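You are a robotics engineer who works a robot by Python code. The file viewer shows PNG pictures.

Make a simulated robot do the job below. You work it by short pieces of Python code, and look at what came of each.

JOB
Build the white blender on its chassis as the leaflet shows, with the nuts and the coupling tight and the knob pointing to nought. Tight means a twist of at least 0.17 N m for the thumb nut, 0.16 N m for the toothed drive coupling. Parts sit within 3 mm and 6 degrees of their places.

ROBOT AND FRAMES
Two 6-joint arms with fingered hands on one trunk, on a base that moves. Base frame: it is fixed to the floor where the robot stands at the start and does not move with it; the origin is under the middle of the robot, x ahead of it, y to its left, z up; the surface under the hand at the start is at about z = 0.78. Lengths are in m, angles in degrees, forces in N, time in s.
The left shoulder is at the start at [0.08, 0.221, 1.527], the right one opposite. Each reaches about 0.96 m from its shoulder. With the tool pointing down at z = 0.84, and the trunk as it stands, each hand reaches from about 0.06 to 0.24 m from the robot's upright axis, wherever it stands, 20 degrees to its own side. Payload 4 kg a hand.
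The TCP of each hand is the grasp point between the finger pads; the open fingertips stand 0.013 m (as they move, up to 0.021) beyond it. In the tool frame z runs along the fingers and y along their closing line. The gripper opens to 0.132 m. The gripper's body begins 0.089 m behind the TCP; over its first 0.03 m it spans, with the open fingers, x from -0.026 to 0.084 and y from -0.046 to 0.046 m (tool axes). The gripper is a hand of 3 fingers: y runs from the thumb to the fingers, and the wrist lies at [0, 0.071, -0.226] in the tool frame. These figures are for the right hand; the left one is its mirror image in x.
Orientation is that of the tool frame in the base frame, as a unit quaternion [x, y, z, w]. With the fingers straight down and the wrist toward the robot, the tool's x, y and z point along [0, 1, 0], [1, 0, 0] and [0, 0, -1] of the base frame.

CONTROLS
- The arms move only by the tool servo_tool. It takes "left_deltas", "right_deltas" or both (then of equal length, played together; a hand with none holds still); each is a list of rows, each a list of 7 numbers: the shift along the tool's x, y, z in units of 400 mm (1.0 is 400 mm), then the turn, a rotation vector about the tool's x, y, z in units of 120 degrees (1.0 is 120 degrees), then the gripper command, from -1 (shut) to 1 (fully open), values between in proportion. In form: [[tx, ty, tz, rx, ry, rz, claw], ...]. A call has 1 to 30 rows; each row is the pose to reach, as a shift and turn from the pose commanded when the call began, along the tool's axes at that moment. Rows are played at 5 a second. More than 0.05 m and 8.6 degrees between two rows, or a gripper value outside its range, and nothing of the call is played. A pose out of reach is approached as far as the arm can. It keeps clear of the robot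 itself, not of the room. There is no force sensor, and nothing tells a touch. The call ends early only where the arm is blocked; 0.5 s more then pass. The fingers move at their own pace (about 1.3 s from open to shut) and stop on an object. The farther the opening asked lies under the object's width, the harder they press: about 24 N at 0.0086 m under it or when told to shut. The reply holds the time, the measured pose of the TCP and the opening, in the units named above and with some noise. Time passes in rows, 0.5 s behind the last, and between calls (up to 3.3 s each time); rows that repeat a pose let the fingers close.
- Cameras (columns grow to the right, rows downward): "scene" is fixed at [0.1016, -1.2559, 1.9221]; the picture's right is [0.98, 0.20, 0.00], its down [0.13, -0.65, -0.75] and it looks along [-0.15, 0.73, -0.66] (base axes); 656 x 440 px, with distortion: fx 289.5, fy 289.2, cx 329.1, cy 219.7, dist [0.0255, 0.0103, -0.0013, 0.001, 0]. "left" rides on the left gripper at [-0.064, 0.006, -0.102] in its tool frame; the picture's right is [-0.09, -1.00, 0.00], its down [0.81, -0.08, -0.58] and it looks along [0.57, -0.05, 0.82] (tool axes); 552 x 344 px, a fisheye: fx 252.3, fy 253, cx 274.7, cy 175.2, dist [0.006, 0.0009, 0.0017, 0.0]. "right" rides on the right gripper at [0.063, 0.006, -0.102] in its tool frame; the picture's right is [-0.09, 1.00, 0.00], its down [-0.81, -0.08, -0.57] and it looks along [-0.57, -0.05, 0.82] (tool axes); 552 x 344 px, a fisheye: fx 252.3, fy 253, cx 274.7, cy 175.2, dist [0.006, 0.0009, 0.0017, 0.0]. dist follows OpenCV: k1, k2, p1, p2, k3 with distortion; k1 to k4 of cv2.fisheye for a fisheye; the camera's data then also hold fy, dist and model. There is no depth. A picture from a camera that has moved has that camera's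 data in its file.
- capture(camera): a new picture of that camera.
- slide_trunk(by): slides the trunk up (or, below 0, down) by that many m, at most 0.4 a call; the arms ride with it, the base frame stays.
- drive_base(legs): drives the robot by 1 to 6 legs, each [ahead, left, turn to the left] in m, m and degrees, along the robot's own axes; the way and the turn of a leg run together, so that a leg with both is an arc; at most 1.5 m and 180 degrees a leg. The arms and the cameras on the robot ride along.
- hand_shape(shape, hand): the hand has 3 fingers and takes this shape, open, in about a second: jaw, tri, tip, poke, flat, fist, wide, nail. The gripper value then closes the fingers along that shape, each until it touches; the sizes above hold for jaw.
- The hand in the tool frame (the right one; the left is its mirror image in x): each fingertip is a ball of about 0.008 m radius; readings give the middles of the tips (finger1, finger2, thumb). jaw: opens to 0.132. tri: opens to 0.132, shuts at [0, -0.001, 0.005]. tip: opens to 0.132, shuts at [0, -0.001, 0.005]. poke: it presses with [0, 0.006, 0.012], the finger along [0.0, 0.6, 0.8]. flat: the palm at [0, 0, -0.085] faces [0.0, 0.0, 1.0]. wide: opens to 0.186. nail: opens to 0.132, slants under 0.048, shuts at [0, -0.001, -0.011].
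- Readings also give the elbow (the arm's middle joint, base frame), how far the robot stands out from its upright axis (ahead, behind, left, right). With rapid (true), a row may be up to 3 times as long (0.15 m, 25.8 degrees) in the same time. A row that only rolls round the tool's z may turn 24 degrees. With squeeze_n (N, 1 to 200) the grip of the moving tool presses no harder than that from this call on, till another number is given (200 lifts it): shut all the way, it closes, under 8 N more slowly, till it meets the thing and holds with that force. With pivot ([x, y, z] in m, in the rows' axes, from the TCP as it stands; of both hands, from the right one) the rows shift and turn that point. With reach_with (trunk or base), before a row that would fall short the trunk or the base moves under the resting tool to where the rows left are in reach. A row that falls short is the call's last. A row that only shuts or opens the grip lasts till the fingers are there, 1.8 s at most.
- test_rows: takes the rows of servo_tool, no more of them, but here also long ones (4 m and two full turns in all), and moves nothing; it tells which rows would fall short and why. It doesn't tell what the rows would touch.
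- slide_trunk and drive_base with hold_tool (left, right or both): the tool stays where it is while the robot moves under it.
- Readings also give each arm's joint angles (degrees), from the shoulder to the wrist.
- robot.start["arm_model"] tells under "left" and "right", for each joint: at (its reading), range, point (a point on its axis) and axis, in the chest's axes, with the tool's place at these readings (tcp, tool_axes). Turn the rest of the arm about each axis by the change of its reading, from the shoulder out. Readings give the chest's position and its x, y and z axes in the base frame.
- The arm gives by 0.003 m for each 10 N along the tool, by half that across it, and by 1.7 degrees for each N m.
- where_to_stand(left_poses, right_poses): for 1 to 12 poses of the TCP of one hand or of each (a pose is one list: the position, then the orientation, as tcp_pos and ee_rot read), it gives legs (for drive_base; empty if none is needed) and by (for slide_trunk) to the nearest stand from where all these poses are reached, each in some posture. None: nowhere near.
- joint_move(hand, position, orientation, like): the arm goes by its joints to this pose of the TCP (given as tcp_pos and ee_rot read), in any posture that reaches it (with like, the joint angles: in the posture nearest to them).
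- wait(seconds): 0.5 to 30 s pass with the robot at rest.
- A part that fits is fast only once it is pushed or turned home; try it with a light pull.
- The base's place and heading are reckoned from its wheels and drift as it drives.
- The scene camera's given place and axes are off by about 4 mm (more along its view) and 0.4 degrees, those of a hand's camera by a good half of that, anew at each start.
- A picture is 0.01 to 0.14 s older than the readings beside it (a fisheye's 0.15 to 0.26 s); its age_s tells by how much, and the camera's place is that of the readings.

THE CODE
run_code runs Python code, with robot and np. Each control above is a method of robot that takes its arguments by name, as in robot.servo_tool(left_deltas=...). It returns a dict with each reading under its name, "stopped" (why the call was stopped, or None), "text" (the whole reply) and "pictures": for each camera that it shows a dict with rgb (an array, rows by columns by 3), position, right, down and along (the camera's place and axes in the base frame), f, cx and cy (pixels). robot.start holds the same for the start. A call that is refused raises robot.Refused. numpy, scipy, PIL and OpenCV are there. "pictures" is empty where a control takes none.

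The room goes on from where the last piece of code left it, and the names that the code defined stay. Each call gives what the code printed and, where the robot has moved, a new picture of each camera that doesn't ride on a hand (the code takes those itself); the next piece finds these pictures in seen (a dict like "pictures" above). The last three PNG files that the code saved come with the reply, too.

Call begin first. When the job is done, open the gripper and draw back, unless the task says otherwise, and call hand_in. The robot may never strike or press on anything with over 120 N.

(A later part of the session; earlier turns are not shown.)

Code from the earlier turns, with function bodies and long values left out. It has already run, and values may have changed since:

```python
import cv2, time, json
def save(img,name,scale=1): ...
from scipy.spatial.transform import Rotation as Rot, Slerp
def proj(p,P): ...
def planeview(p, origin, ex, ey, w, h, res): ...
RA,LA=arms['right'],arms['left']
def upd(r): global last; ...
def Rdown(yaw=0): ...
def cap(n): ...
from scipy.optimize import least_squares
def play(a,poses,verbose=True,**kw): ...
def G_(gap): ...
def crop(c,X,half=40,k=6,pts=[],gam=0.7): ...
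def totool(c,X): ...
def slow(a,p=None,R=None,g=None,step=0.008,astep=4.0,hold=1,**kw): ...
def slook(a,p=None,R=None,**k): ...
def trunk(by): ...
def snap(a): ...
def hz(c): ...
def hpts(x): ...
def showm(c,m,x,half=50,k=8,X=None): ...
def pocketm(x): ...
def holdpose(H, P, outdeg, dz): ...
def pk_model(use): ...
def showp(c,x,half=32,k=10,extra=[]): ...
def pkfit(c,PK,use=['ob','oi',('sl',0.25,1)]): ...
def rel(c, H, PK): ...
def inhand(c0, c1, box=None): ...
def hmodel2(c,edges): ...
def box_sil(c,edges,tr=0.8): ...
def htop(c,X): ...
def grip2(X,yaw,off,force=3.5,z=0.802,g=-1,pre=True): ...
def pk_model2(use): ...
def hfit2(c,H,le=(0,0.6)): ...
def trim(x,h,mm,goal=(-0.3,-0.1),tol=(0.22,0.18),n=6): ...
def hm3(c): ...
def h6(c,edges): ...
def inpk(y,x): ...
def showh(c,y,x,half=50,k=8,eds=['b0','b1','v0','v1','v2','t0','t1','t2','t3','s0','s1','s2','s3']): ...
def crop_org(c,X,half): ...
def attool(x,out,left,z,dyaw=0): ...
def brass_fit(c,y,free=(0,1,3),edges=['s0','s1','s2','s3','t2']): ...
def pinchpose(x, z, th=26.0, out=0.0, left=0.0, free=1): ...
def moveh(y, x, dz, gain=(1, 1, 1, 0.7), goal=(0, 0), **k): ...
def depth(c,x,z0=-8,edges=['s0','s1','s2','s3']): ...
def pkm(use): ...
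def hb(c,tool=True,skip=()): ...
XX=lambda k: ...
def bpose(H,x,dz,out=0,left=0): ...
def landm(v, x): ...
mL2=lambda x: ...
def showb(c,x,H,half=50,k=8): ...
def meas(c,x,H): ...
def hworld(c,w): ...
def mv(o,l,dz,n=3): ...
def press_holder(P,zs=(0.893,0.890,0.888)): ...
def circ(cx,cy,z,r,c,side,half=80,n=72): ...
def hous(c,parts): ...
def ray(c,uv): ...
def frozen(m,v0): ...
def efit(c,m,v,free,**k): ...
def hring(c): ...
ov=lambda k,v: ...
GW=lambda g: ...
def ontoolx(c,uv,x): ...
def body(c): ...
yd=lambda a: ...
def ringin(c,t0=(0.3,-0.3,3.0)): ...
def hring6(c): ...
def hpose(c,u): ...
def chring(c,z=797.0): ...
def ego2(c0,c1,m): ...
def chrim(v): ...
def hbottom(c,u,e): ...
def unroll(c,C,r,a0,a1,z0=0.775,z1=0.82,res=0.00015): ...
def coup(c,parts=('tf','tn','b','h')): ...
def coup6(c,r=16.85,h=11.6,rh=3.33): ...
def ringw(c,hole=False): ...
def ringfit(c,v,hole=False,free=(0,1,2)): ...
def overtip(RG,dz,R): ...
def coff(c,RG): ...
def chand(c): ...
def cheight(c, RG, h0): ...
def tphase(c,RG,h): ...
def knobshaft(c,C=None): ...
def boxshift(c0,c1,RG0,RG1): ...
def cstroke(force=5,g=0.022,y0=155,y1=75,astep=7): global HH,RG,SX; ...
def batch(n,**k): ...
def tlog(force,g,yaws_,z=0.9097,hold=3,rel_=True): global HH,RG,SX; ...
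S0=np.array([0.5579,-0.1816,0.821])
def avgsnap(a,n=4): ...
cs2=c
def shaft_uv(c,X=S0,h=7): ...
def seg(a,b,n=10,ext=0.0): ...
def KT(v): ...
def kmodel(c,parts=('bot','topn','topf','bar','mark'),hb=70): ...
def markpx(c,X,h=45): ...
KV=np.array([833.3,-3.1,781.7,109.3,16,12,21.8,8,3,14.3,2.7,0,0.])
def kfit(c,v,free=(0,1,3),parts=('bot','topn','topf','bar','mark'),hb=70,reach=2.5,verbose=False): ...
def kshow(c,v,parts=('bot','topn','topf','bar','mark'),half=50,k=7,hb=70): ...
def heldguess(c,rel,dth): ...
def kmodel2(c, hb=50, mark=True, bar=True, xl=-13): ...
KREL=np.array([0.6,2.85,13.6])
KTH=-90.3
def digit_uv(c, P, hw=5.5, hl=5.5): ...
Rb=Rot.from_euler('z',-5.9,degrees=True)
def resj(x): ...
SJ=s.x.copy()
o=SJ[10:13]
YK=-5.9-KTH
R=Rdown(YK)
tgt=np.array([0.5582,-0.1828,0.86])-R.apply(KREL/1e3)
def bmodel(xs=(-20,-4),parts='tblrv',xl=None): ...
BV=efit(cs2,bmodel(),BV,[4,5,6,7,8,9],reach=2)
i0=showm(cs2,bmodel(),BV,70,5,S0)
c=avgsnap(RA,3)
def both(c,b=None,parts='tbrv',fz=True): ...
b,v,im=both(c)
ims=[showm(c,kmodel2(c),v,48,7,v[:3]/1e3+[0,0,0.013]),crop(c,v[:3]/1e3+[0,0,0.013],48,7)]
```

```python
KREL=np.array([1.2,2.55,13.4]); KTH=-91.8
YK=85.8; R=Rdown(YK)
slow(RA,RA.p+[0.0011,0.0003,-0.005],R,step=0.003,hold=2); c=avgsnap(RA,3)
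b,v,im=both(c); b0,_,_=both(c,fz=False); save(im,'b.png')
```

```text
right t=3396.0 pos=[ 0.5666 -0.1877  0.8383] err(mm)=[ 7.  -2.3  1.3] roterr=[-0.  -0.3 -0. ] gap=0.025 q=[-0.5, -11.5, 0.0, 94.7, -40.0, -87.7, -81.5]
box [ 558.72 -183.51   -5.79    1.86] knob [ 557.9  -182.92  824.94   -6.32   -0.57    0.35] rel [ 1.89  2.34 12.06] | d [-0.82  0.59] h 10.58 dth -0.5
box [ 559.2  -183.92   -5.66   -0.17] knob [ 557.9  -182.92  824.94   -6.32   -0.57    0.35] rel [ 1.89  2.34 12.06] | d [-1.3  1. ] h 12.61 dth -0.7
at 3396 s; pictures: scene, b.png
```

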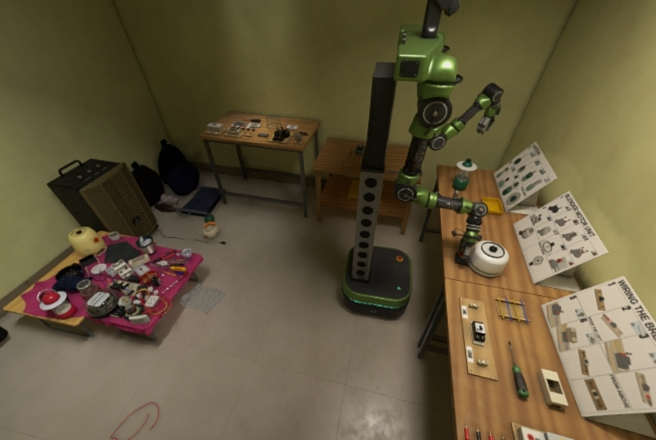

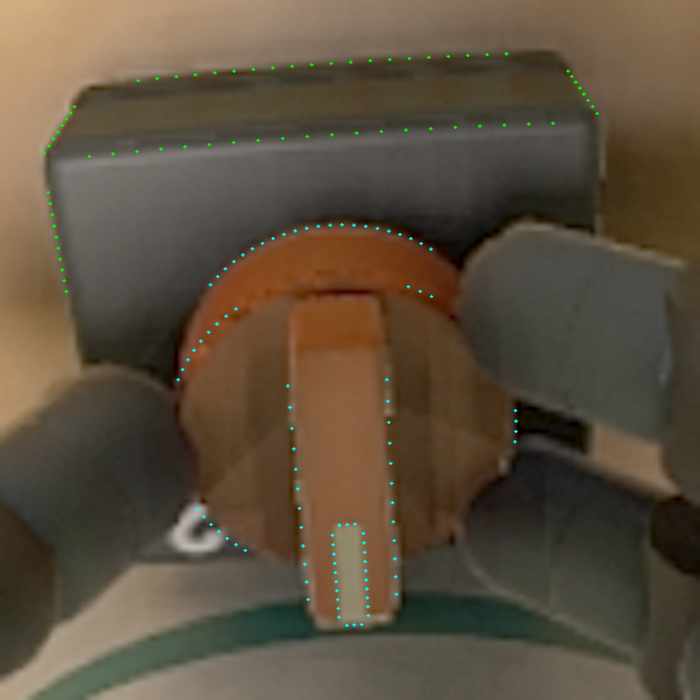

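```python
def rect(c,o,z,w=0.08,res=0.0001,hd=-5.9):
    Rb=Rot.from_euler('z',hd,degrees=True)
    im=planeview(c,[o[0]/1e3,o[1]/1e3,z/1e3],Rb.apply([0,-1,0]),Rb.apply([-1,0,0]),w,w,res)
    im=(255*(np.asarray(im)/255.)**0.6).astype(np.uint8).copy(); n=im.shape[0]//2
    return im,n
def grid(im,n,res=0.1):
    for y in (-29,29): cv2.line(im,(int(n+y/res),0),(int(n+y/res),2*n),(0,255,0),1)
    cv2.line(im,(0,int(n+22.3/res)),(2*n,int(n+22.3/res)),(0,255,0),1)
    cv2.circle(im,(int(n+18.57/res),int(n-23.4/res)),3,(255,0,0),-1)
    cv2.line(im,(int(n+12/res),int(n-27.5/res)),(int(n+24/res),int(n-27.5/res)),(255,0,0),1)
    cv2.line(im,(int(n+22/res),int(n-29/res)),(int(n+22/res),int(n-17/res)),(255,0,0),1)
    return im
i0=grid(*rect(cs2,BV,812.3,0.07)); i1=grid(*rect(c,[559.2,-183.7],812.5,0.07))
save(np.hstack([i0,i1]),'b.png')
```

```text
at 3396 s; pictures: b.png
```

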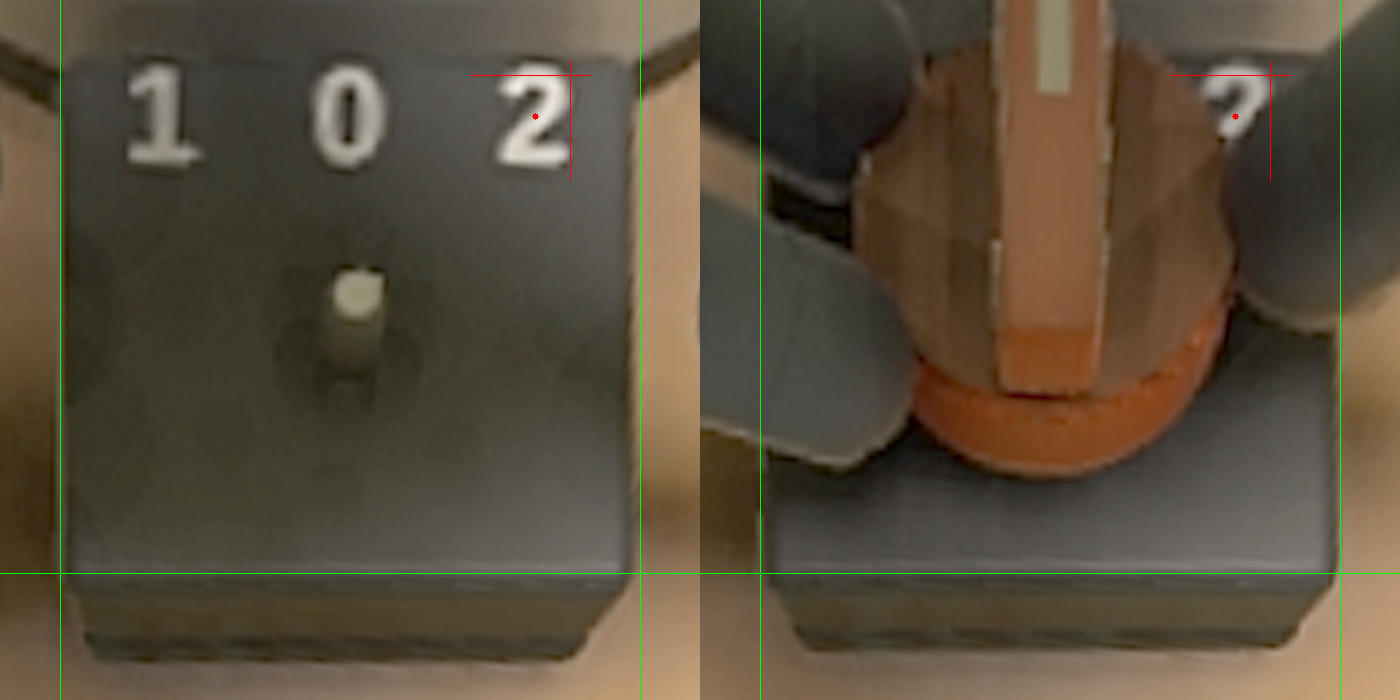

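```python
def both(c,b=None,zr=13.1,dz=0.0,show=True):
    b=BV.copy() if b is None else b.copy(); b[3]=dz
    bm=bmodel((-20,-6),'btrvl',xl=-13)
    b=efit(c,bm,b,[0,1,2],reach=3,verbose=False)
    bm=bmodel((-20,-6),'brvl',xl=-13)
    b=efit(c,bm,b,[0,1,2],reach=1.5,verbose=False)
    v=heldguess(c,[KREL[0],KREL[1],zr],KTH); v[4]=16.25
    v=efit(c,kmodel2(c,bar=False),v,[0,1,3],reach=1.8,verbose=False); v=efit(c,kmodel2(c),v,[0,1,3,11,12],reach=1.2,verbose=False)
    print('box',b[:4].round(2),'knob',v[[0,1,2,3,11,12]].round(2),'rel',(totool(c,v[:3]/1e3)*1e3).round(2),'| d',(v[:2]-b[:2]).round(2),'h',round(v[2]-812.5-b[3],2),'dth',round(v[3]-b[2],1))
    im=crop(c,S0,70,5,[(np.vstack([P[k] for P,k in bm(b)]),(0,255,0)),(np.vstack([P[k] for P,k in kmodel2(c)(v)]),(0,255,255))],gam=0.6)
    return b,v,im
b,v,im=both(c)
slow(RA,RA.p+[0.0008,-0.0008,0],step=0.002,hold=3); c=avgsnap(RA,3)
b,v,im=both(c,b); save(np.hstack([im,grid(*rect(c,b,812.5,0.07))]),'b.png')
```

```text
box [ 558.94 -183.81   -5.72    0.  ] knob [ 558.53 -183.01  823.9    -6.27   -0.47    0.71] rel [ 1.26  2.3  13.1 ] | d [-0.41  0.8 ] h 11.4 dth -0.5
right t=3397.1 pos=[ 0.5669 -0.1891  0.8365] err(mm)=[ 6.5 -2.9 -0.5] roterr=[-0.  -0.3 -0. ] gap=0.025 q=[-0.4, -11.4, 0.0, 94.5, -40.0, -87.6, -81.6]
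box [ 558.62 -183.8    -5.36    0.  ] knob [ 559.39 -183.79  823.9    -5.99   -0.38    0.03] rel [ 1.21  2.32 13.1 ] | d [0.76 0.01] h 11.4 dth -0.6
at 3397 s; pictures: scene, b.png
```

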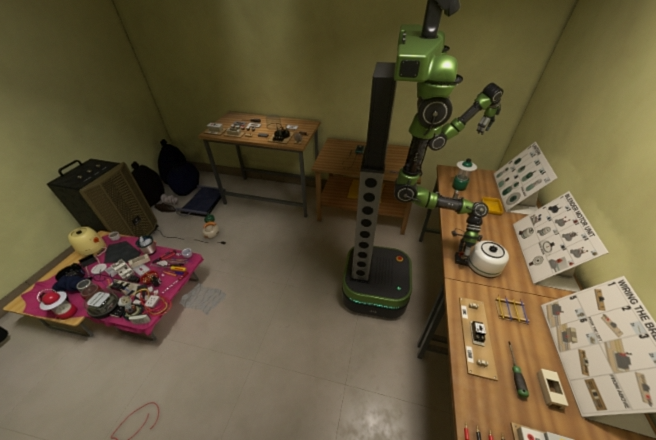

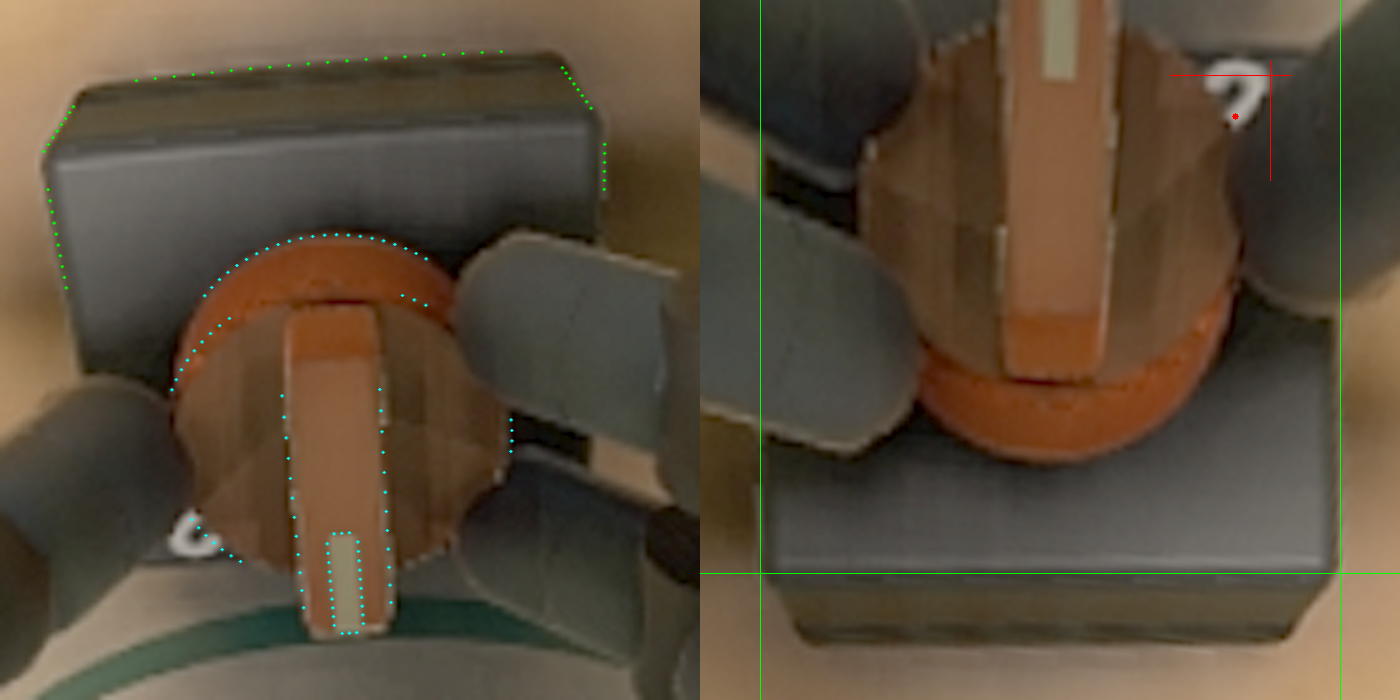

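```python
ims=[]
for dx,dz in ((-0.0004,-0.002),(0,-0.0015),(0,-0.0015)):
    slow(RA,RA.p+[dx,0,dz],step=0.002,hold=3); c=avgsnap(RA,2)
    b,v,im=both(c,b); ims.append(cv2.resize(im,None,fx=0.7,fy=0.7)); print(RA.p,RA.tips[:,2])
save(np.hstack(ims),'b.png')
```

```text
right t=3398.4 pos=[ 0.5674 -0.1888  0.8352] err(mm)=[ 7.4 -2.6  0.2] roterr=[-0.  -0.3 -0. ] gap=0.025 q=[-0.4, -11.3, 0.0, 94.2, -40.0, -87.4, -81.4]
box [ 558.43 -183.94   -5.48    0.  ] knob [ 558.99 -183.79  821.9    -6.26   -0.43    0.37] rel [ 1.2   2.32 13.1 ] | d [0.56 0.15] h 9.4 dth -0.8
[ 0.56   -0.1862  0.835 ] [0.0049 0.0045 0.0042]
right t=3399.7 pos=[ 0.5665 -0.1887  0.8342] err(mm)=[ 6.5 -2.5  0.7] roterr=[-0.  -0.3 -0. ] gap=0.025 q=[-0.4, -11.3, 0.0, 94.0, -40.0, -87.3, -81.3]
box [ 558.64 -184.03   -5.56    0.  ] knob [ 559.01 -183.87  820.4    -6.26   -0.67    0.32] rel [ 1.17  2.24 13.1 ] | d [0.37 0.15] h 7.9 dth -0.7
[ 0.56   -0.1862  0.8335] [0.0049 0.0045 0.0042]
right t=3401.5 pos=[ 0.5671 -0.1885  0.8344] err(mm)=[ 7.1 -2.3  2.4] roterr=[-0.  -0.3 -0. ] gap=0.0206 q=[-0.5, -11.2, 0.0, 93.8, -40.0, -87.3, -81.1]
box [ 557.85 -184.18   -5.49    0.  ] knob [ 557.7  -183.71  818.9    -8.99   -0.25    1.94] rel [ 2.49  2.31 13.1 ] | d [-0.15  0.47] h 6.4 dth -3.5
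[ 0.56   -0.1862  0.832 ] [0.0052 0.0054 0.0024]
at 3401 s; pictures: scene, b.png
```

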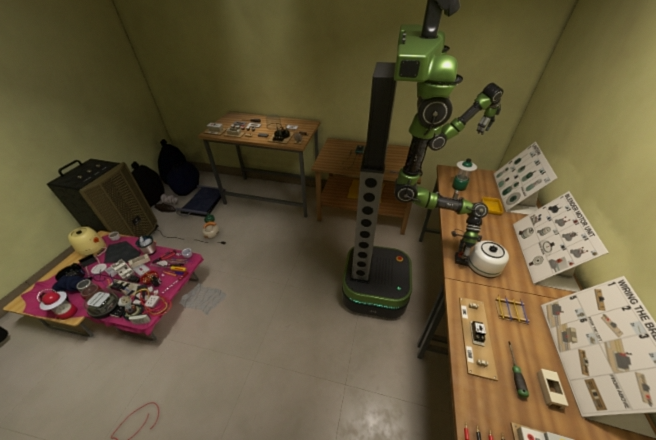

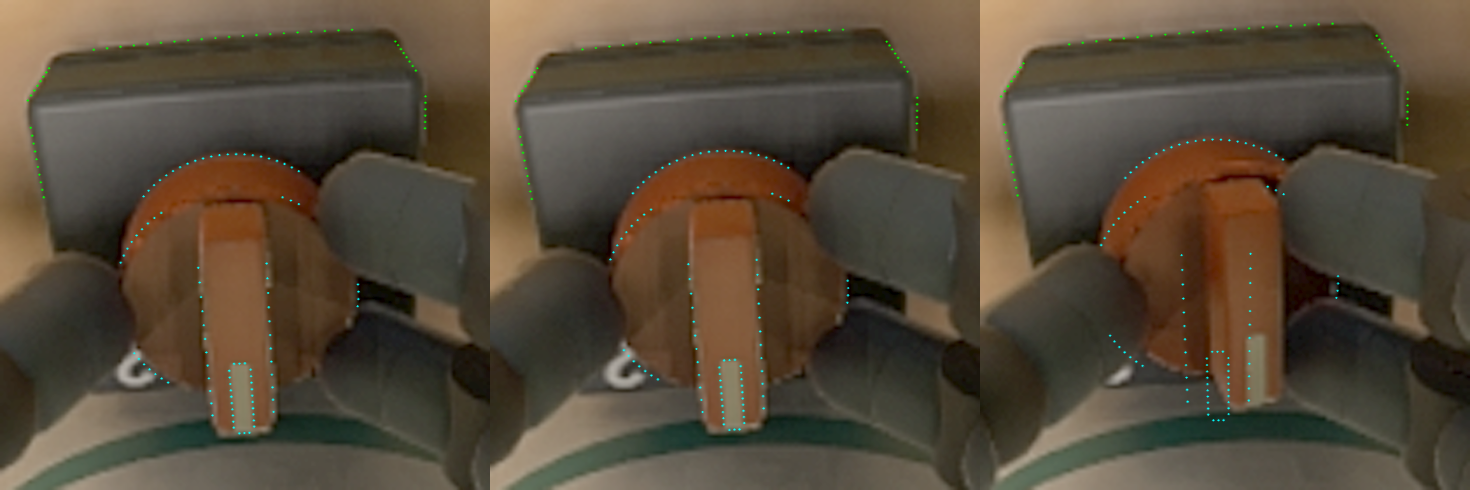

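```python
c=avgsnap(RA,4); ct=c
print(RA.tips,RA.gap)
X=np.array([0.5585,-0.184,0.828])
save(crop(c,X,55,10,gam=0.55),'b.png')
sc=cap('scene'); u,vv=proj(sc,X); print(u,vv)
save(cv2.resize(sc['rgb'][int(vv)-25:int(vv)+25,int(u)-25:int(u)+25],None,fx=14,fy=14,interpolation=cv2.INTER_CUBIC),'a.png')
```

```text
[[ 0.0114  0.0182  0.0052]
 [-0.012   0.0167  0.0054]
 [ 0.0001 -0.0174  0.0024]] 0.0206
461.6819535565455 255.8359706436521
at 3401 s; pictures: b.png, a.png
```

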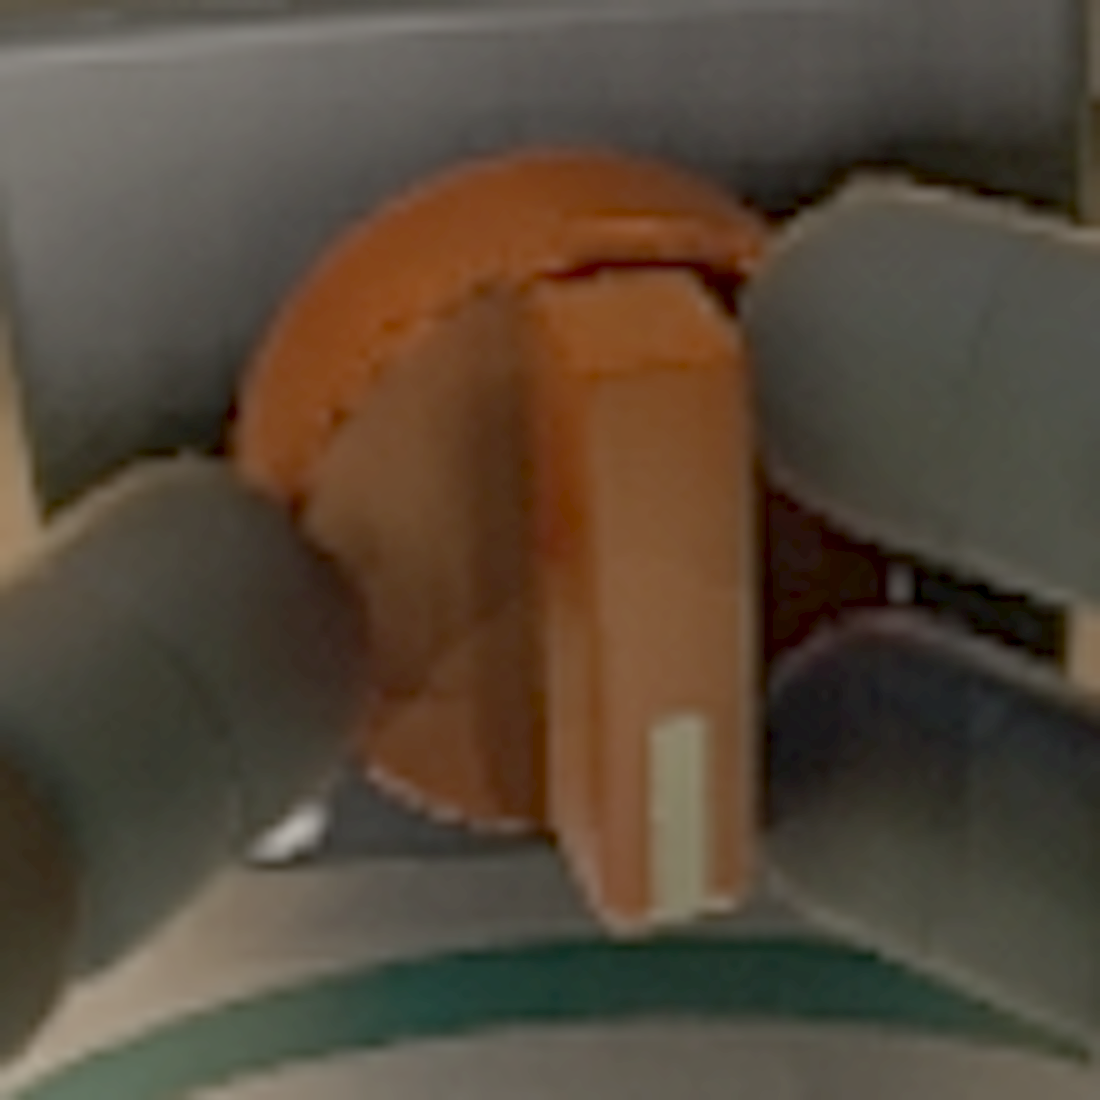

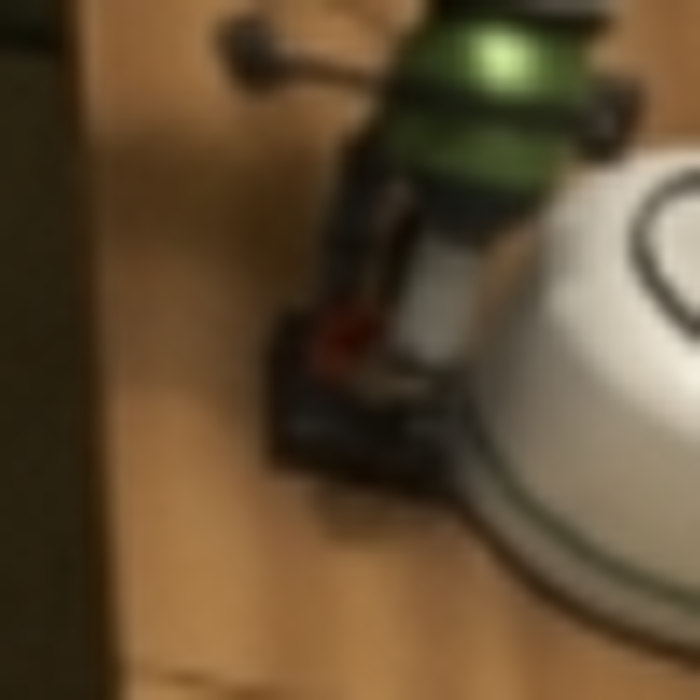

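```python
u0,v0=crop_org(c,X,55); print(u0,v0)
px=lambda x,y:np.array([u0+(x+0.5)/10-0.5,v0+(y+0.5)/10-0.5])
# hand-picked corners on the bar's top: mark ends, bar's rear corners
obs=[((3,0,21.8),px(677,718)),((14.3,0,21.8),px(677,920)),((-14.8,-4,21.8),px(590,375)),((-14.8,4,21.8),px(745,365)),((15,-4,21.8),px(612,928)),((15,4,21.8),px(757,903))]
rim=[px(*p) for p in [(240,430),(275,350),(340,265),(420,200),(500,160),(570,150),(650,165),(720,203)]]
topr=[px(*p) for p in [(310,475),(345,410),(410,335),(372,770),(430,808),(490,826)]]
def cdist(v,z,pts):
    T,_=KT(v); a=np.radians(np.arange(0,360,0.5)); uv=proj(c,T(np.c_[16*np.cos(a),16*np.sin(a),np.full(len(a),z)])); cc=uv.mean(0)
    out=[]
    for p in pts:
        d=np.linalg.norm(uv-p,axis=1); j=d.argmin(); out.append(d[j]*np.sign(np.linalg.norm(p-cc)-np.linalg.norm(uv[j]-cc)))
    return np.array(out)
def mk(x):
    v=KV.copy(); v[[0,1,2,3,11,12]]=x; return v
def rr(x):
    v=mk(x); T,_=KT(v)
    return np.r_[np.concatenate([proj(c,T(P))-u for P,u in obs]),cdist(v,0,rim),cdist(v,11.7,topr)]
s=least_squares(rr,[558,-184,820,-8,-18,0],diff_step=1e-4,x_scale=1); print(s.x.round(2),s.fun.round(1)); vt=mk(s.x)
print('box',b[:3]); T,Rk=KT(vt); a=np.radians(np.arange(0,360,5)); print('lowest rim z',(T(np.c_[16*np.cos(a),16*np.sin(a),0*a])[:,2].min()*1e3))
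for t in RA.tips:
    P=(c['cp']+c['cR'].apply(t))*1e3; print(Rk.inv().apply(P-vt[:3]).round(1))
print('shaft tip in knob',Rk.inv().apply(np.array([b[0],b[1],821.8])-vt[:3]).round(1))
save(showm(c,kmodel(c),vt,55,10,X),'b.png')
```

```text
221 97
[ 559.46 -184.78  814.06   -7.25  -15.65    2.88] [ 0.1 -0.1  0.4 -1.  -1.1  0.9  1.4 -1.1 -0.9  1.   0.1  0.1  0.5 -0.4 -0.7 -0.2  0.8  0.9  0.3 -0.4 -0.2 -0.1  0.3  0.   0.3  0.4]
box [ 557.8542 -184.1809   -5.4871]
lowest rim z 809.6742802800802
[-11.8  12.2  16.5]
[11.6 11.9 16.6]
[  1.4 -22.3   9.8]
shaft tip in knob [-1.8 -1.7  7.5]
at 3401 s; pictures: b.png
```

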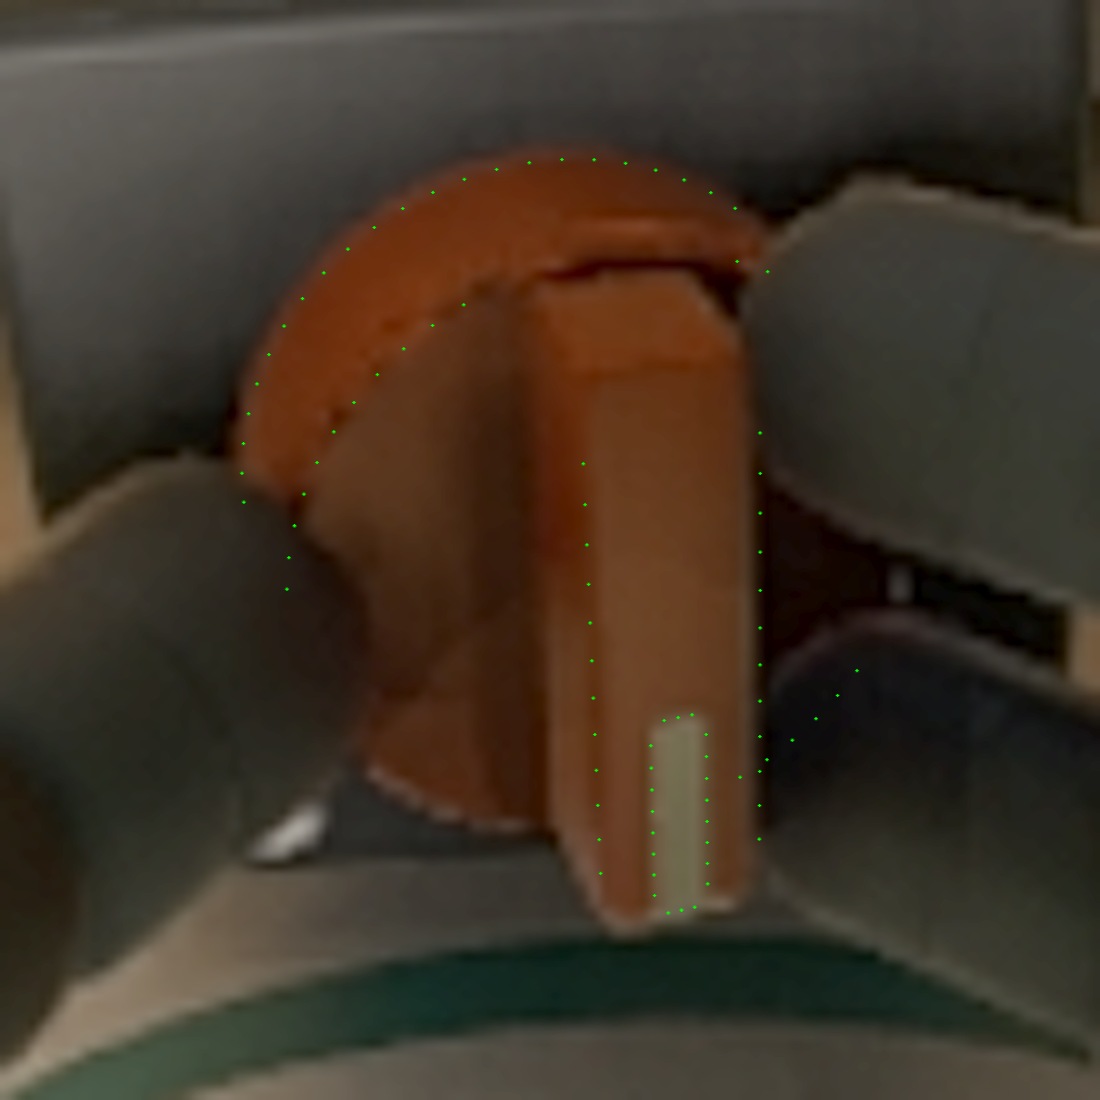

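```python
p,R=RA.p.copy(),RA.R
play(RA,[(p,R,G_(g)) for g in (0.0245,0.0245,0.028,0.028,0.028)]); c1=snap(RA)
play(RA,[(p,R,G_(g)) for g in (0.032,0.036,0.040,0.044,0.044,0.044)]); c=avgsnap(RA,3)
save(np.hstack([crop(c1,X,60,6,gam=0.6),crop(c,X,60,6,gam=0.6)]),'b.png')
```

```text
right t=3402.8 pos=[ 0.5671 -0.1886  0.8341] err(mm)=[ 7.1 -2.4  2.1] roterr=[-0.  -0.3 -0. ] gap=0.0282 q=[-0.5, -11.2, 0.0, 93.8, -40.0, -87.2, -81.1]
right t=3405.0 pos=[ 0.5671 -0.1886  0.8341] err(mm)=[ 7.1 -2.4  2.1] roterr=[-0.  -0.3 -0. ] gap=0.0434 q=[-0.5, -11.2, 0.0, 93.8, -40.0, -87.2, -81.1]
at 3405 s; pictures: scene, b.png
```

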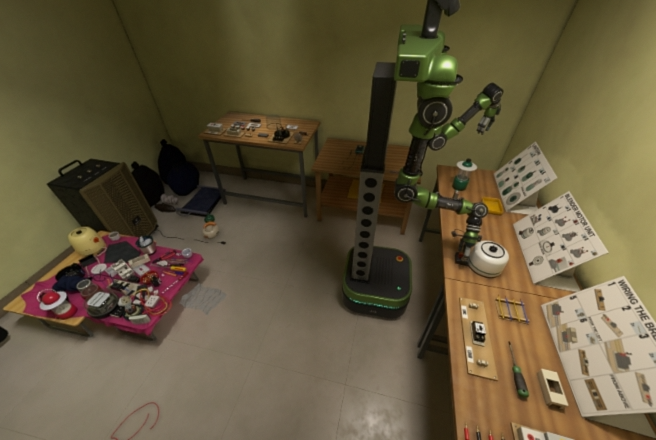

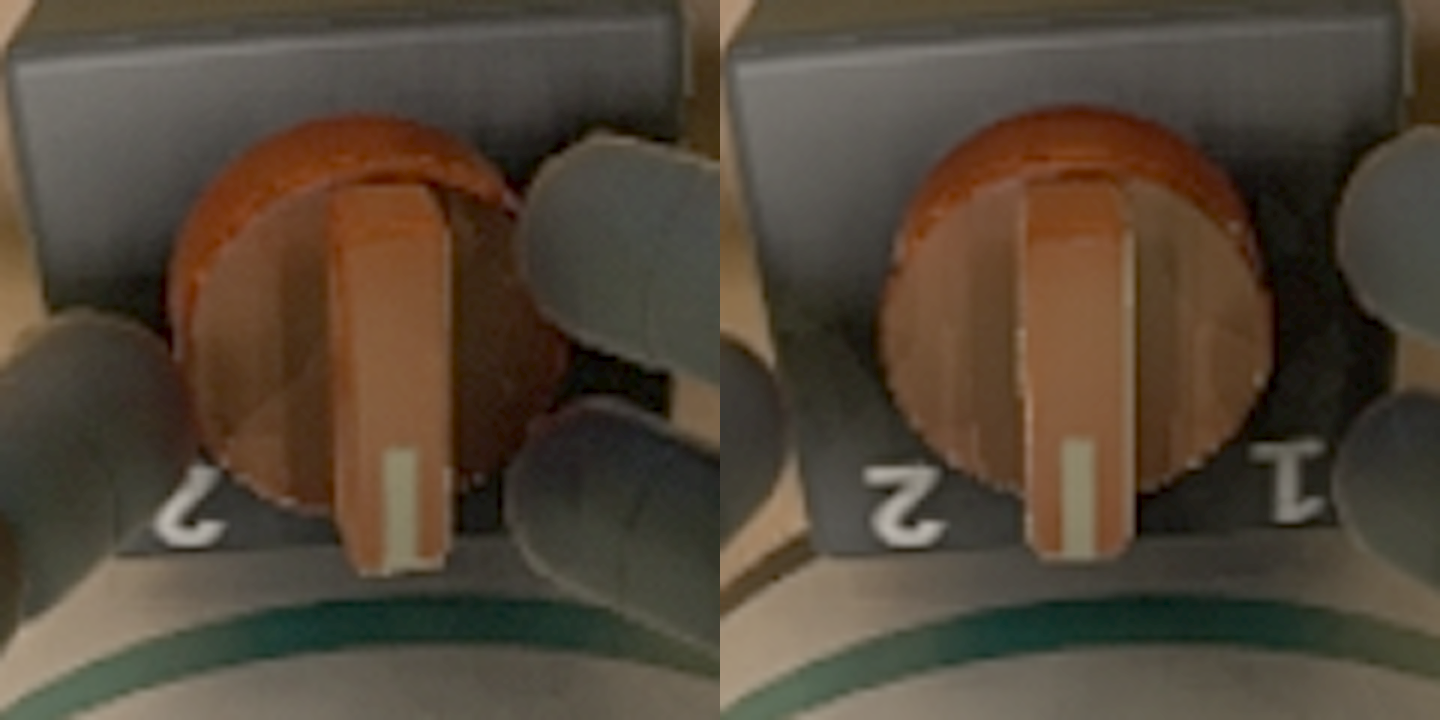

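```python
def kmodel3(c,hb=60):
    def m(v):
        T,Rk=KT(v); R,h1,h2,w,s0,s1,wm=v[4:11]
        cl=Rk.inv().apply(np.array(c['position'])*1e3-v[:3]); ac=np.degrees(np.arctan2(cl[1],cl[0]))
        a=np.linspace(-180,180,90,endpoint=False); C=np.c_[np.cos(np.radians(a)),np.sin(np.radians(a)),0*a]*R
        d=np.abs((a-ac+180)%360-180)
        out=[(T(C),d<hb),(T(C+[0,0,h1]),(d>85)&(np.abs(C[:,1])>7))]
        for sg in (1,-1):
            P,k=seg([-13,sg*w/2,h2],[13,sg*w/2,h2],12); out.append((T(P),k))
        for sg in (1,-1):
            P,k=seg([s0,sg*wm/2,h2],[s1,sg*wm/2,h2],10); out.append((T(P),k))
        for s_ in (s0,s1):
            P,k=seg([s_,-wm/2,h2],[s_,wm/2,h2],3); out.append((T(P),k))
        return out
    return m
def final(c,v0,b0,show=True):
    b=b0.copy(); bm=bmodel((-20,0),'brvl',xl=-6)
    b=efit(c,bm,b,[0,1,2],reach=3,verbose=False); b=efit(c,bm,b,[0,1,2],reach=1.5,verbose=False)
    D=[]
    for dx,dy in ((SJ[1],SJ[2]),(SJ[5],SJ[6])):
        P=Rb.apply([dx,dy,0])+[b[0],b[1],812.5]
        for _ in range(2): uv,P=digit_uv(c,P,4.8,5.5)
        D.append(P)
    D=np.array(D); w=np.linalg.norm(D[0]-D[1]); hd=np.degrees(np.arctan2(*(D[0]-D[1])[1::-1]))-90
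    sh=D.mean(0)-Rb.apply([23.36,0.17,0])
    v=v0.copy(); m=kmodel3(c)
    v=efit(c,m,v,[0,1,3],reach=2.5,verbose=False); v=efit(c,m,v,[0,1,2,3],reach=1.8,verbose=False); v=efit(c,m,v,[0,1,2,3,11,12],reach=1.2,verbose=False)
    print('box',b[:3].round(2),'digits: shaft',sh[:2].round(2),'w',w.round(2),'hd',hd.round(2),'| knob',v[[0,1,2,3,11,12]].round(2))
    return b,v,crop(c,v[:3]/1e3+[0,0,0.008],60,6,[(np.vstack([P[k] for P,k in bm(b)]),(0,255,0)),(np.vstack([P[k] for P,k in m(v)]),(0,255,255)),(D/1e3,(255,0,0))],gam=0.6)
v0=KV.copy(); v0[:4]=[558.2,-184.2,813,-9]; v0[4]=16.2
b,v,im=final(c,v0,b); save(im,'b.png')
```

```text
box [ 558.02 -184.32   -5.58] digits: shaft [ 558.54 -184.58] w 37.57 hd -5.97 | knob [ 559.16 -184.79  810.31   -9.52   -0.14    1.28]
at 3405 s; pictures: b.png
```

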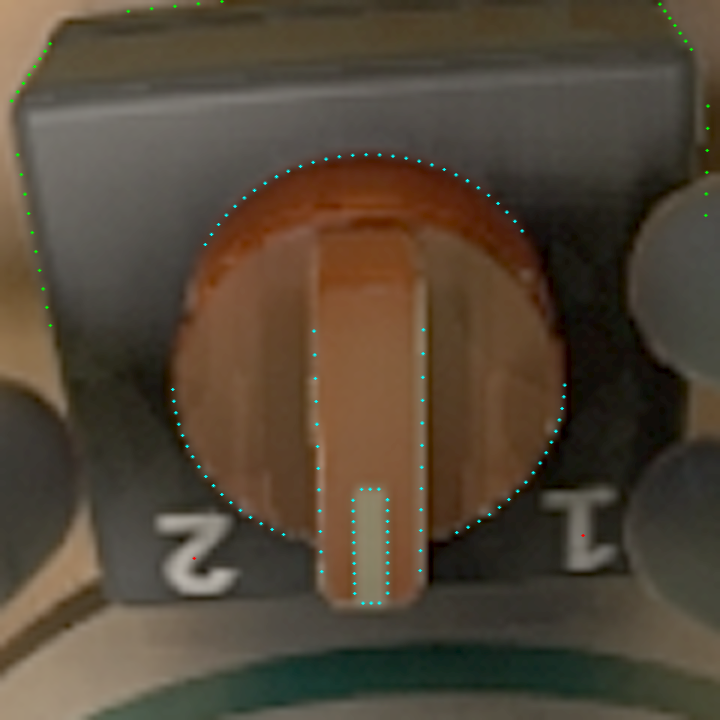

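```python
SH=np.array([0.5585,-0.1845,0.8125])
R=Rdown(82); tgt=SH-R.apply([0.0005,0.0020,0])
slow(RA,[tgt[0],tgt[1],0.8247],R,step=0.003,hold=3); c=avgsnap(RA,2)
v0=v.copy(); v0[:3]=[558.6,-184.6,812]; v0[11:]=0
b,v,im0=final(c,v0,b); print(totool(c,v[:3]/1e3)*1e3)
save(im0,'b.png')
```

```text
right t=3406.7 pos=[ 0.5655 -0.1905  0.8252] err(mm)=[ 6.8 -3.9  0.5] roterr=[-0.2 -0.2 -0.1] gap=0.0434 q=[-0.4, -10.3, 0.0, 91.5, -39.7, -88.7, -77.6]
box [ 558.55 -184.05   -5.61] digits: shaft [ 560.02 -184.3 ] w 37.91 hd -7.23 | knob [ 559.05 -184.44  811.5    -9.27    0.45    3.25]
[-0.0315  2.1396 13.196 ]
at 3407 s; pictures: scene, b.png
```

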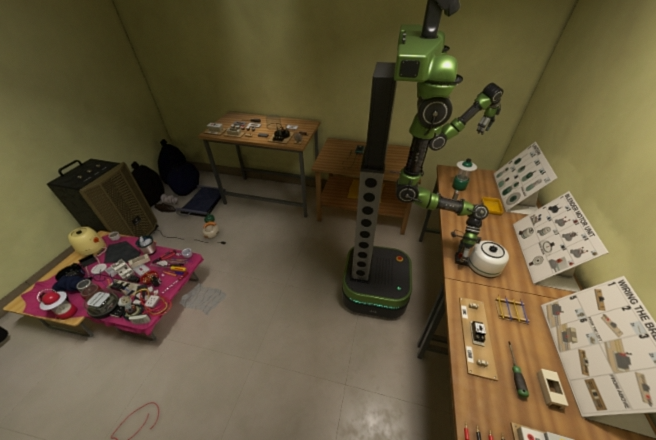

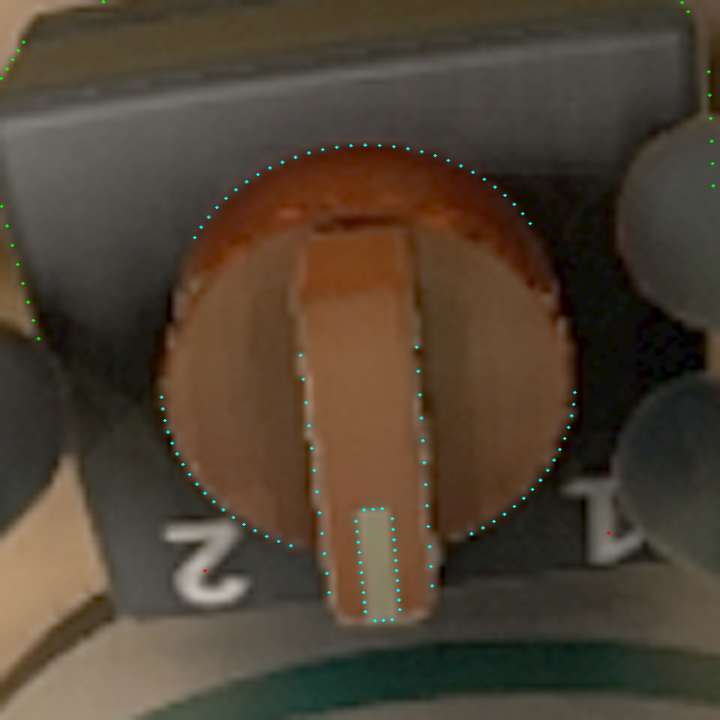

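```python
p,R=RA.p.copy(),RA.R
play(RA,[(p,R,G_(g)) for g in (0.038,0.034,0.030,0.027,0.024,0.024,0.024,0.024)],squeeze_n=4)
def kang(c,v0):
    v=v0.copy(); v[11:]=0
    uv,w=markpx2(c,v)
    v=efit(c,kmodel2(c,bar=False),v,[0,1,3],reach=2.2,verbose=False); v=efit(c,kmodel2(c),v,[0,1,3,11,12],reach=1.2,verbose=False); return v
def markpx2(c,v): return None,None
c=avgsnap(RA,2); v1=kang(c,np.r_[558.8,-184.3,812.3,v[3:]]); print(v1.round(2),RA.tips)
i1=showm(c,kmodel2(c),v1,60,6,v1[:3]/1e3+[0,0,0.008]); save(i1,'b.png')
```

```text
right t=3409.2 pos=[ 0.5656 -0.1904  0.8252] err(mm)=[ 6.9 -3.8  0.5] roterr=[-0.2 -0.2 -0.1] gap=0.0267 q=[-0.4, -10.3, 0.0, 91.5, -39.7, -88.7, -77.6]
[ 558.81 -184.63  812.3    -9.99   16.2    12.     21.8     8.      3.     14.3     2.7    -0.05    0.01] [[ 0.0127  0.0207  0.0052]
 [-0.0108  0.0213  0.0045]
 [ 0.0003 -0.0215  0.0026]]
at 3409 s; pictures: scene, b.png
```

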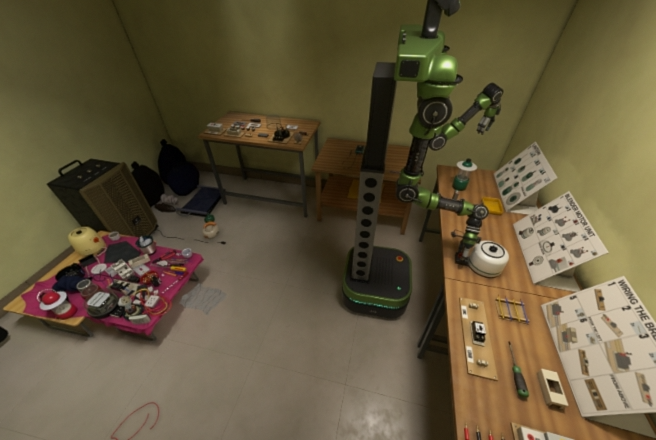

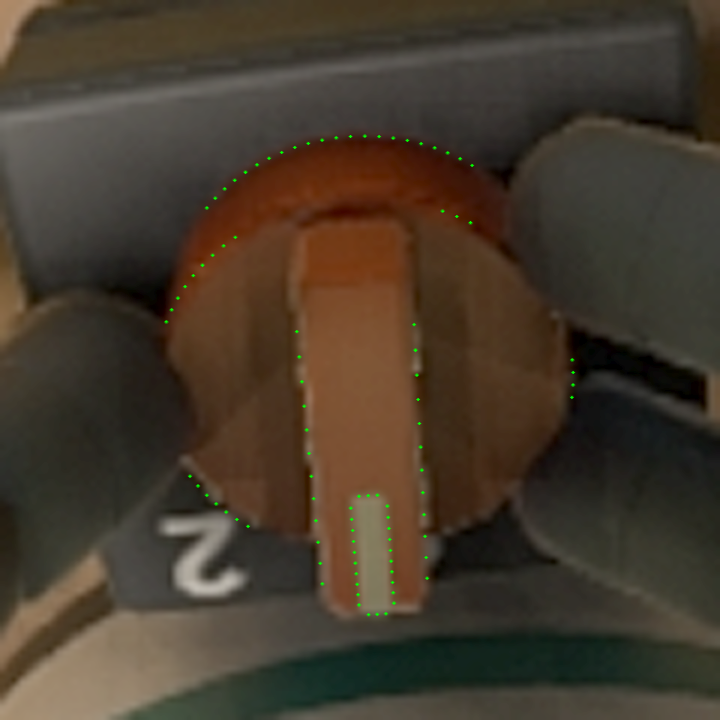

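```python
AX=np.array([0.5588,-0.1845,0.0])
def turn(d):
    Rz=Rot.from_euler('z',d,degrees=True); q=RA.p-AX; return slow(RA,AX+Rz.apply(q),Rz*RA.R,astep=1.5,step=0.002,hold=3)
turn(4.0); c=avgsnap(RA,3)
v2=v1.copy(); v2[3]+=3.0; v2=kang(c,v2); print(v2.round(2),RA.tips)
bm=bmodel((-20,-6),'btrvl',xl=-13); b=efit(c,bm,b,[0,1,2],reach=2.5)
save(np.hstack([i1,showm(c,kmodel2(c),v2,60,6,v2[:3]/1e3+[0,0,0.008])]),'b.png')
```

```text
right t=3410.9 pos=[ 0.5667 -0.1888  0.825 ] err(mm)=[ 7.8 -2.2  0.3] roterr=[-0.2 -0.3 -0. ] gap=0.0274 q=[-0.6, -11.1, 0.0, 92.2, -40.1, -86.0, -80.4]
[ 558.65 -184.93  812.3    -6.53   16.2    12.     21.8     8.      3.     14.3     2.7    -0.33    0.69] [[ 0.0127  0.0207  0.0052]
 [-0.0121  0.02    0.005 ]
 [ 0.0003 -0.0215  0.0026]]
fit [ 558.33 -184.83   -5.62    0.    -22.3    29.61  -28.6   -22.28   29.15  -29.64] rms 0.35
at 3411 s; pictures: scene, b.png
```

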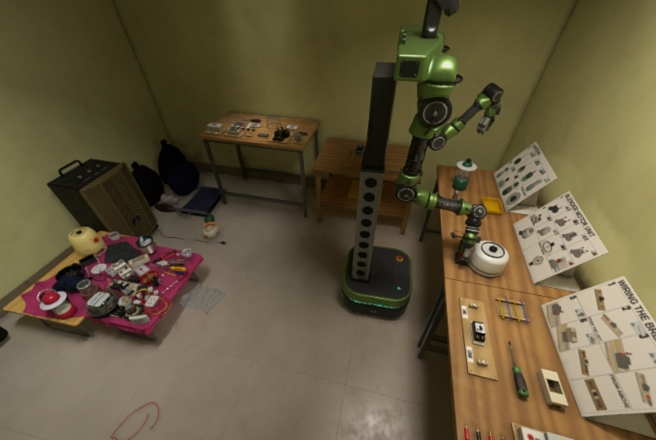

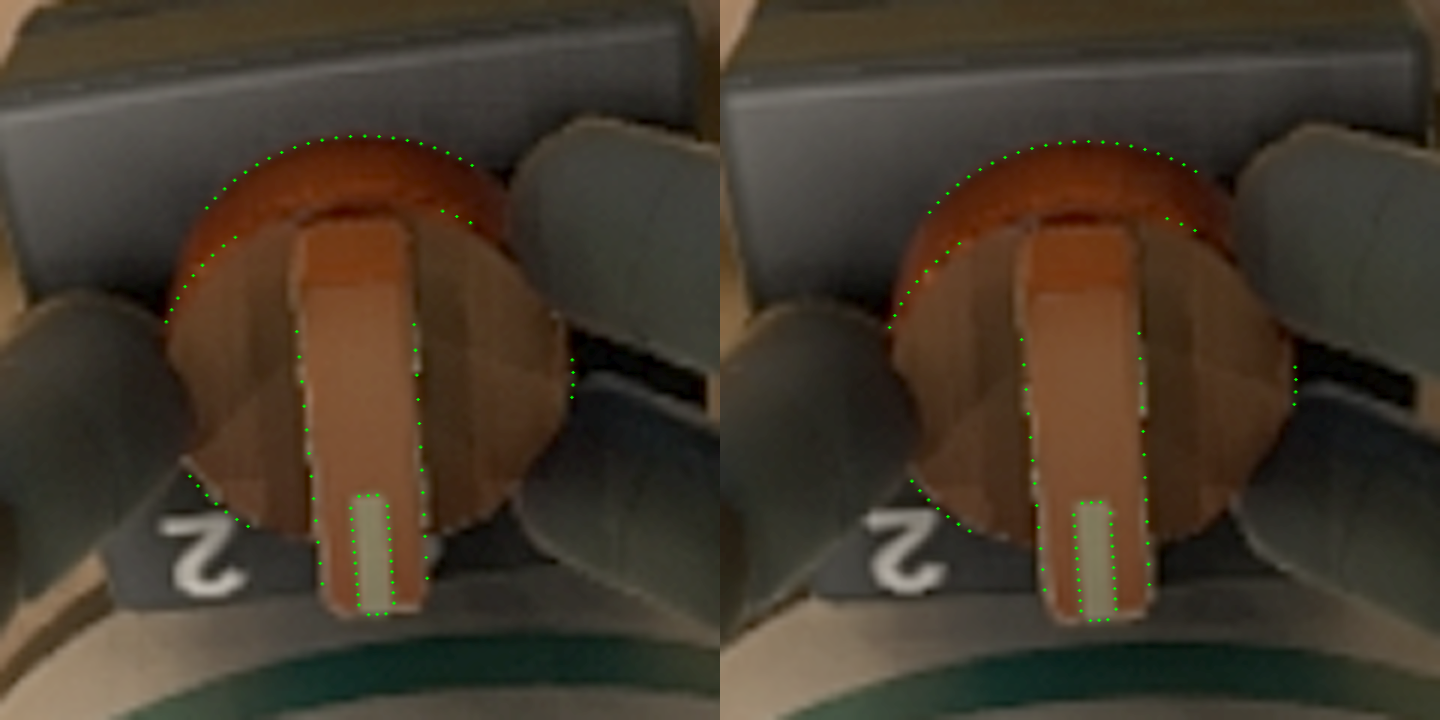

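```python
turn(0.7); c=avgsnap(RA,3); v2=kang(c,v2); print(v2.round(2))
p,R=RA.p.copy(),RA.R
play(RA,[(p,R,G_(g)) for g in (0.028,0.032,0.036,0.040,0.044,0.044,0.044)])
c=slook(RA,RA.p+[0,0,0.012],step=0.004); c=avgsnap(RA,3)
b,v,im=final(c,v2,b); save(im,'b.png'); cfin0=c
slow(RA,RA.p+[-0.01,0,0.07],step=0.012)
r=robot.hand_shape(shape='poke',hand='right'); upd(r); RA.g=1.0
print(RA.tips,RA.gap,r['text'][:600])
c=snap(RA); save(c['rgb'],'a.png',2)
```

```text
right t=3412.0 pos=[ 0.5669 -0.1893  0.8251] err(mm)=[ 8.  -2.7  0.4] roterr=[-0.2 -0.1 -0.1] gap=0.0271 q=[-0.5, -11.1, 0.0, 92.2, -40.2, -85.7, -80.9]
[ 558.58 -184.74  812.3    -5.87   16.2    12.     21.8     8.      3.     14.3     2.7     0.34    2.2 ]
right t=3414.2 pos=[ 0.5667 -0.1892  0.8248] err(mm)=[ 7.8 -2.6  0.1] roterr=[-0.2 -0.1 -0.1] gap=0.0439 q=[-0.5, -11.1, 0.0, 92.2, -40.2, -85.7, -80.8]
right t=3415.9 pos=[ 0.5663 -0.1889  0.8372] err(mm)=[ 7.4 -2.3  0.5] roterr=[-0.2 -0.1 -0.1] gap=0.044 q=[-0.5, -11.7, 0.0, 94.8, -40.1, -87.2, -82.1]
box [ 559.29 -184.24   -5.52] digits: shaft [ 560.43 -184.23] w 38.05 hd -5.64 | knob [ 559.58 -184.33  812.34   -5.23    0.53    2.58]
right t=3417.9 pos=[ 0.5571 -0.1892  0.905 ] err(mm)=[ 8.2 -2.6 -1.7] roterr=[-0.2 -0.1 -0.1] gap=0.044 q=[-0.5, -14.5, 0.0, 108.9, -40.3, -95.8, -89.4]
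[[ 0.0119  0.0141 -0.0202]
 [-0.0121  0.0129 -0.0213]
 [ 0.0001  0.0263 -0.0121]] 0.0 t: 3419.5
left_tcp_pos: [0.6746, 0.5058, 1.1718]
left_ee_rot: [0.934, -0.357, -0.002, -0.001]
left_finger_gap: 0.0456
left_shape: jaw
left_fingertips: [[-0.0115, 0.0297, 0.0046], [0.0123, 0.031, 0.0054], [-0.0001, -0.032, 0.0043]]
left_joint angles: [20.1, 14.2, 0.0, 125.4, -18.2, -102.3, -162.2]
left_elbow: [0.3882, 0.3637, 1.165]
right_tcp_pos: [0.5571, -0.1891, 0.9052]
right_ee_rot: [0.03, 1.0, -0.002, 0.001]
right_finger_gap: 0.0
right_shape: poke
right_fingertips: [[0.0119, 0.0141, -0.0202], [-0.0121, 0.0129, -0.0213], [0.0001, 0.0263, -0.0121]]
right_joint angles: [-0.5, -14.5, 0.0, 108.
at 3420 s; pictures: scene, b.png, a.png
```

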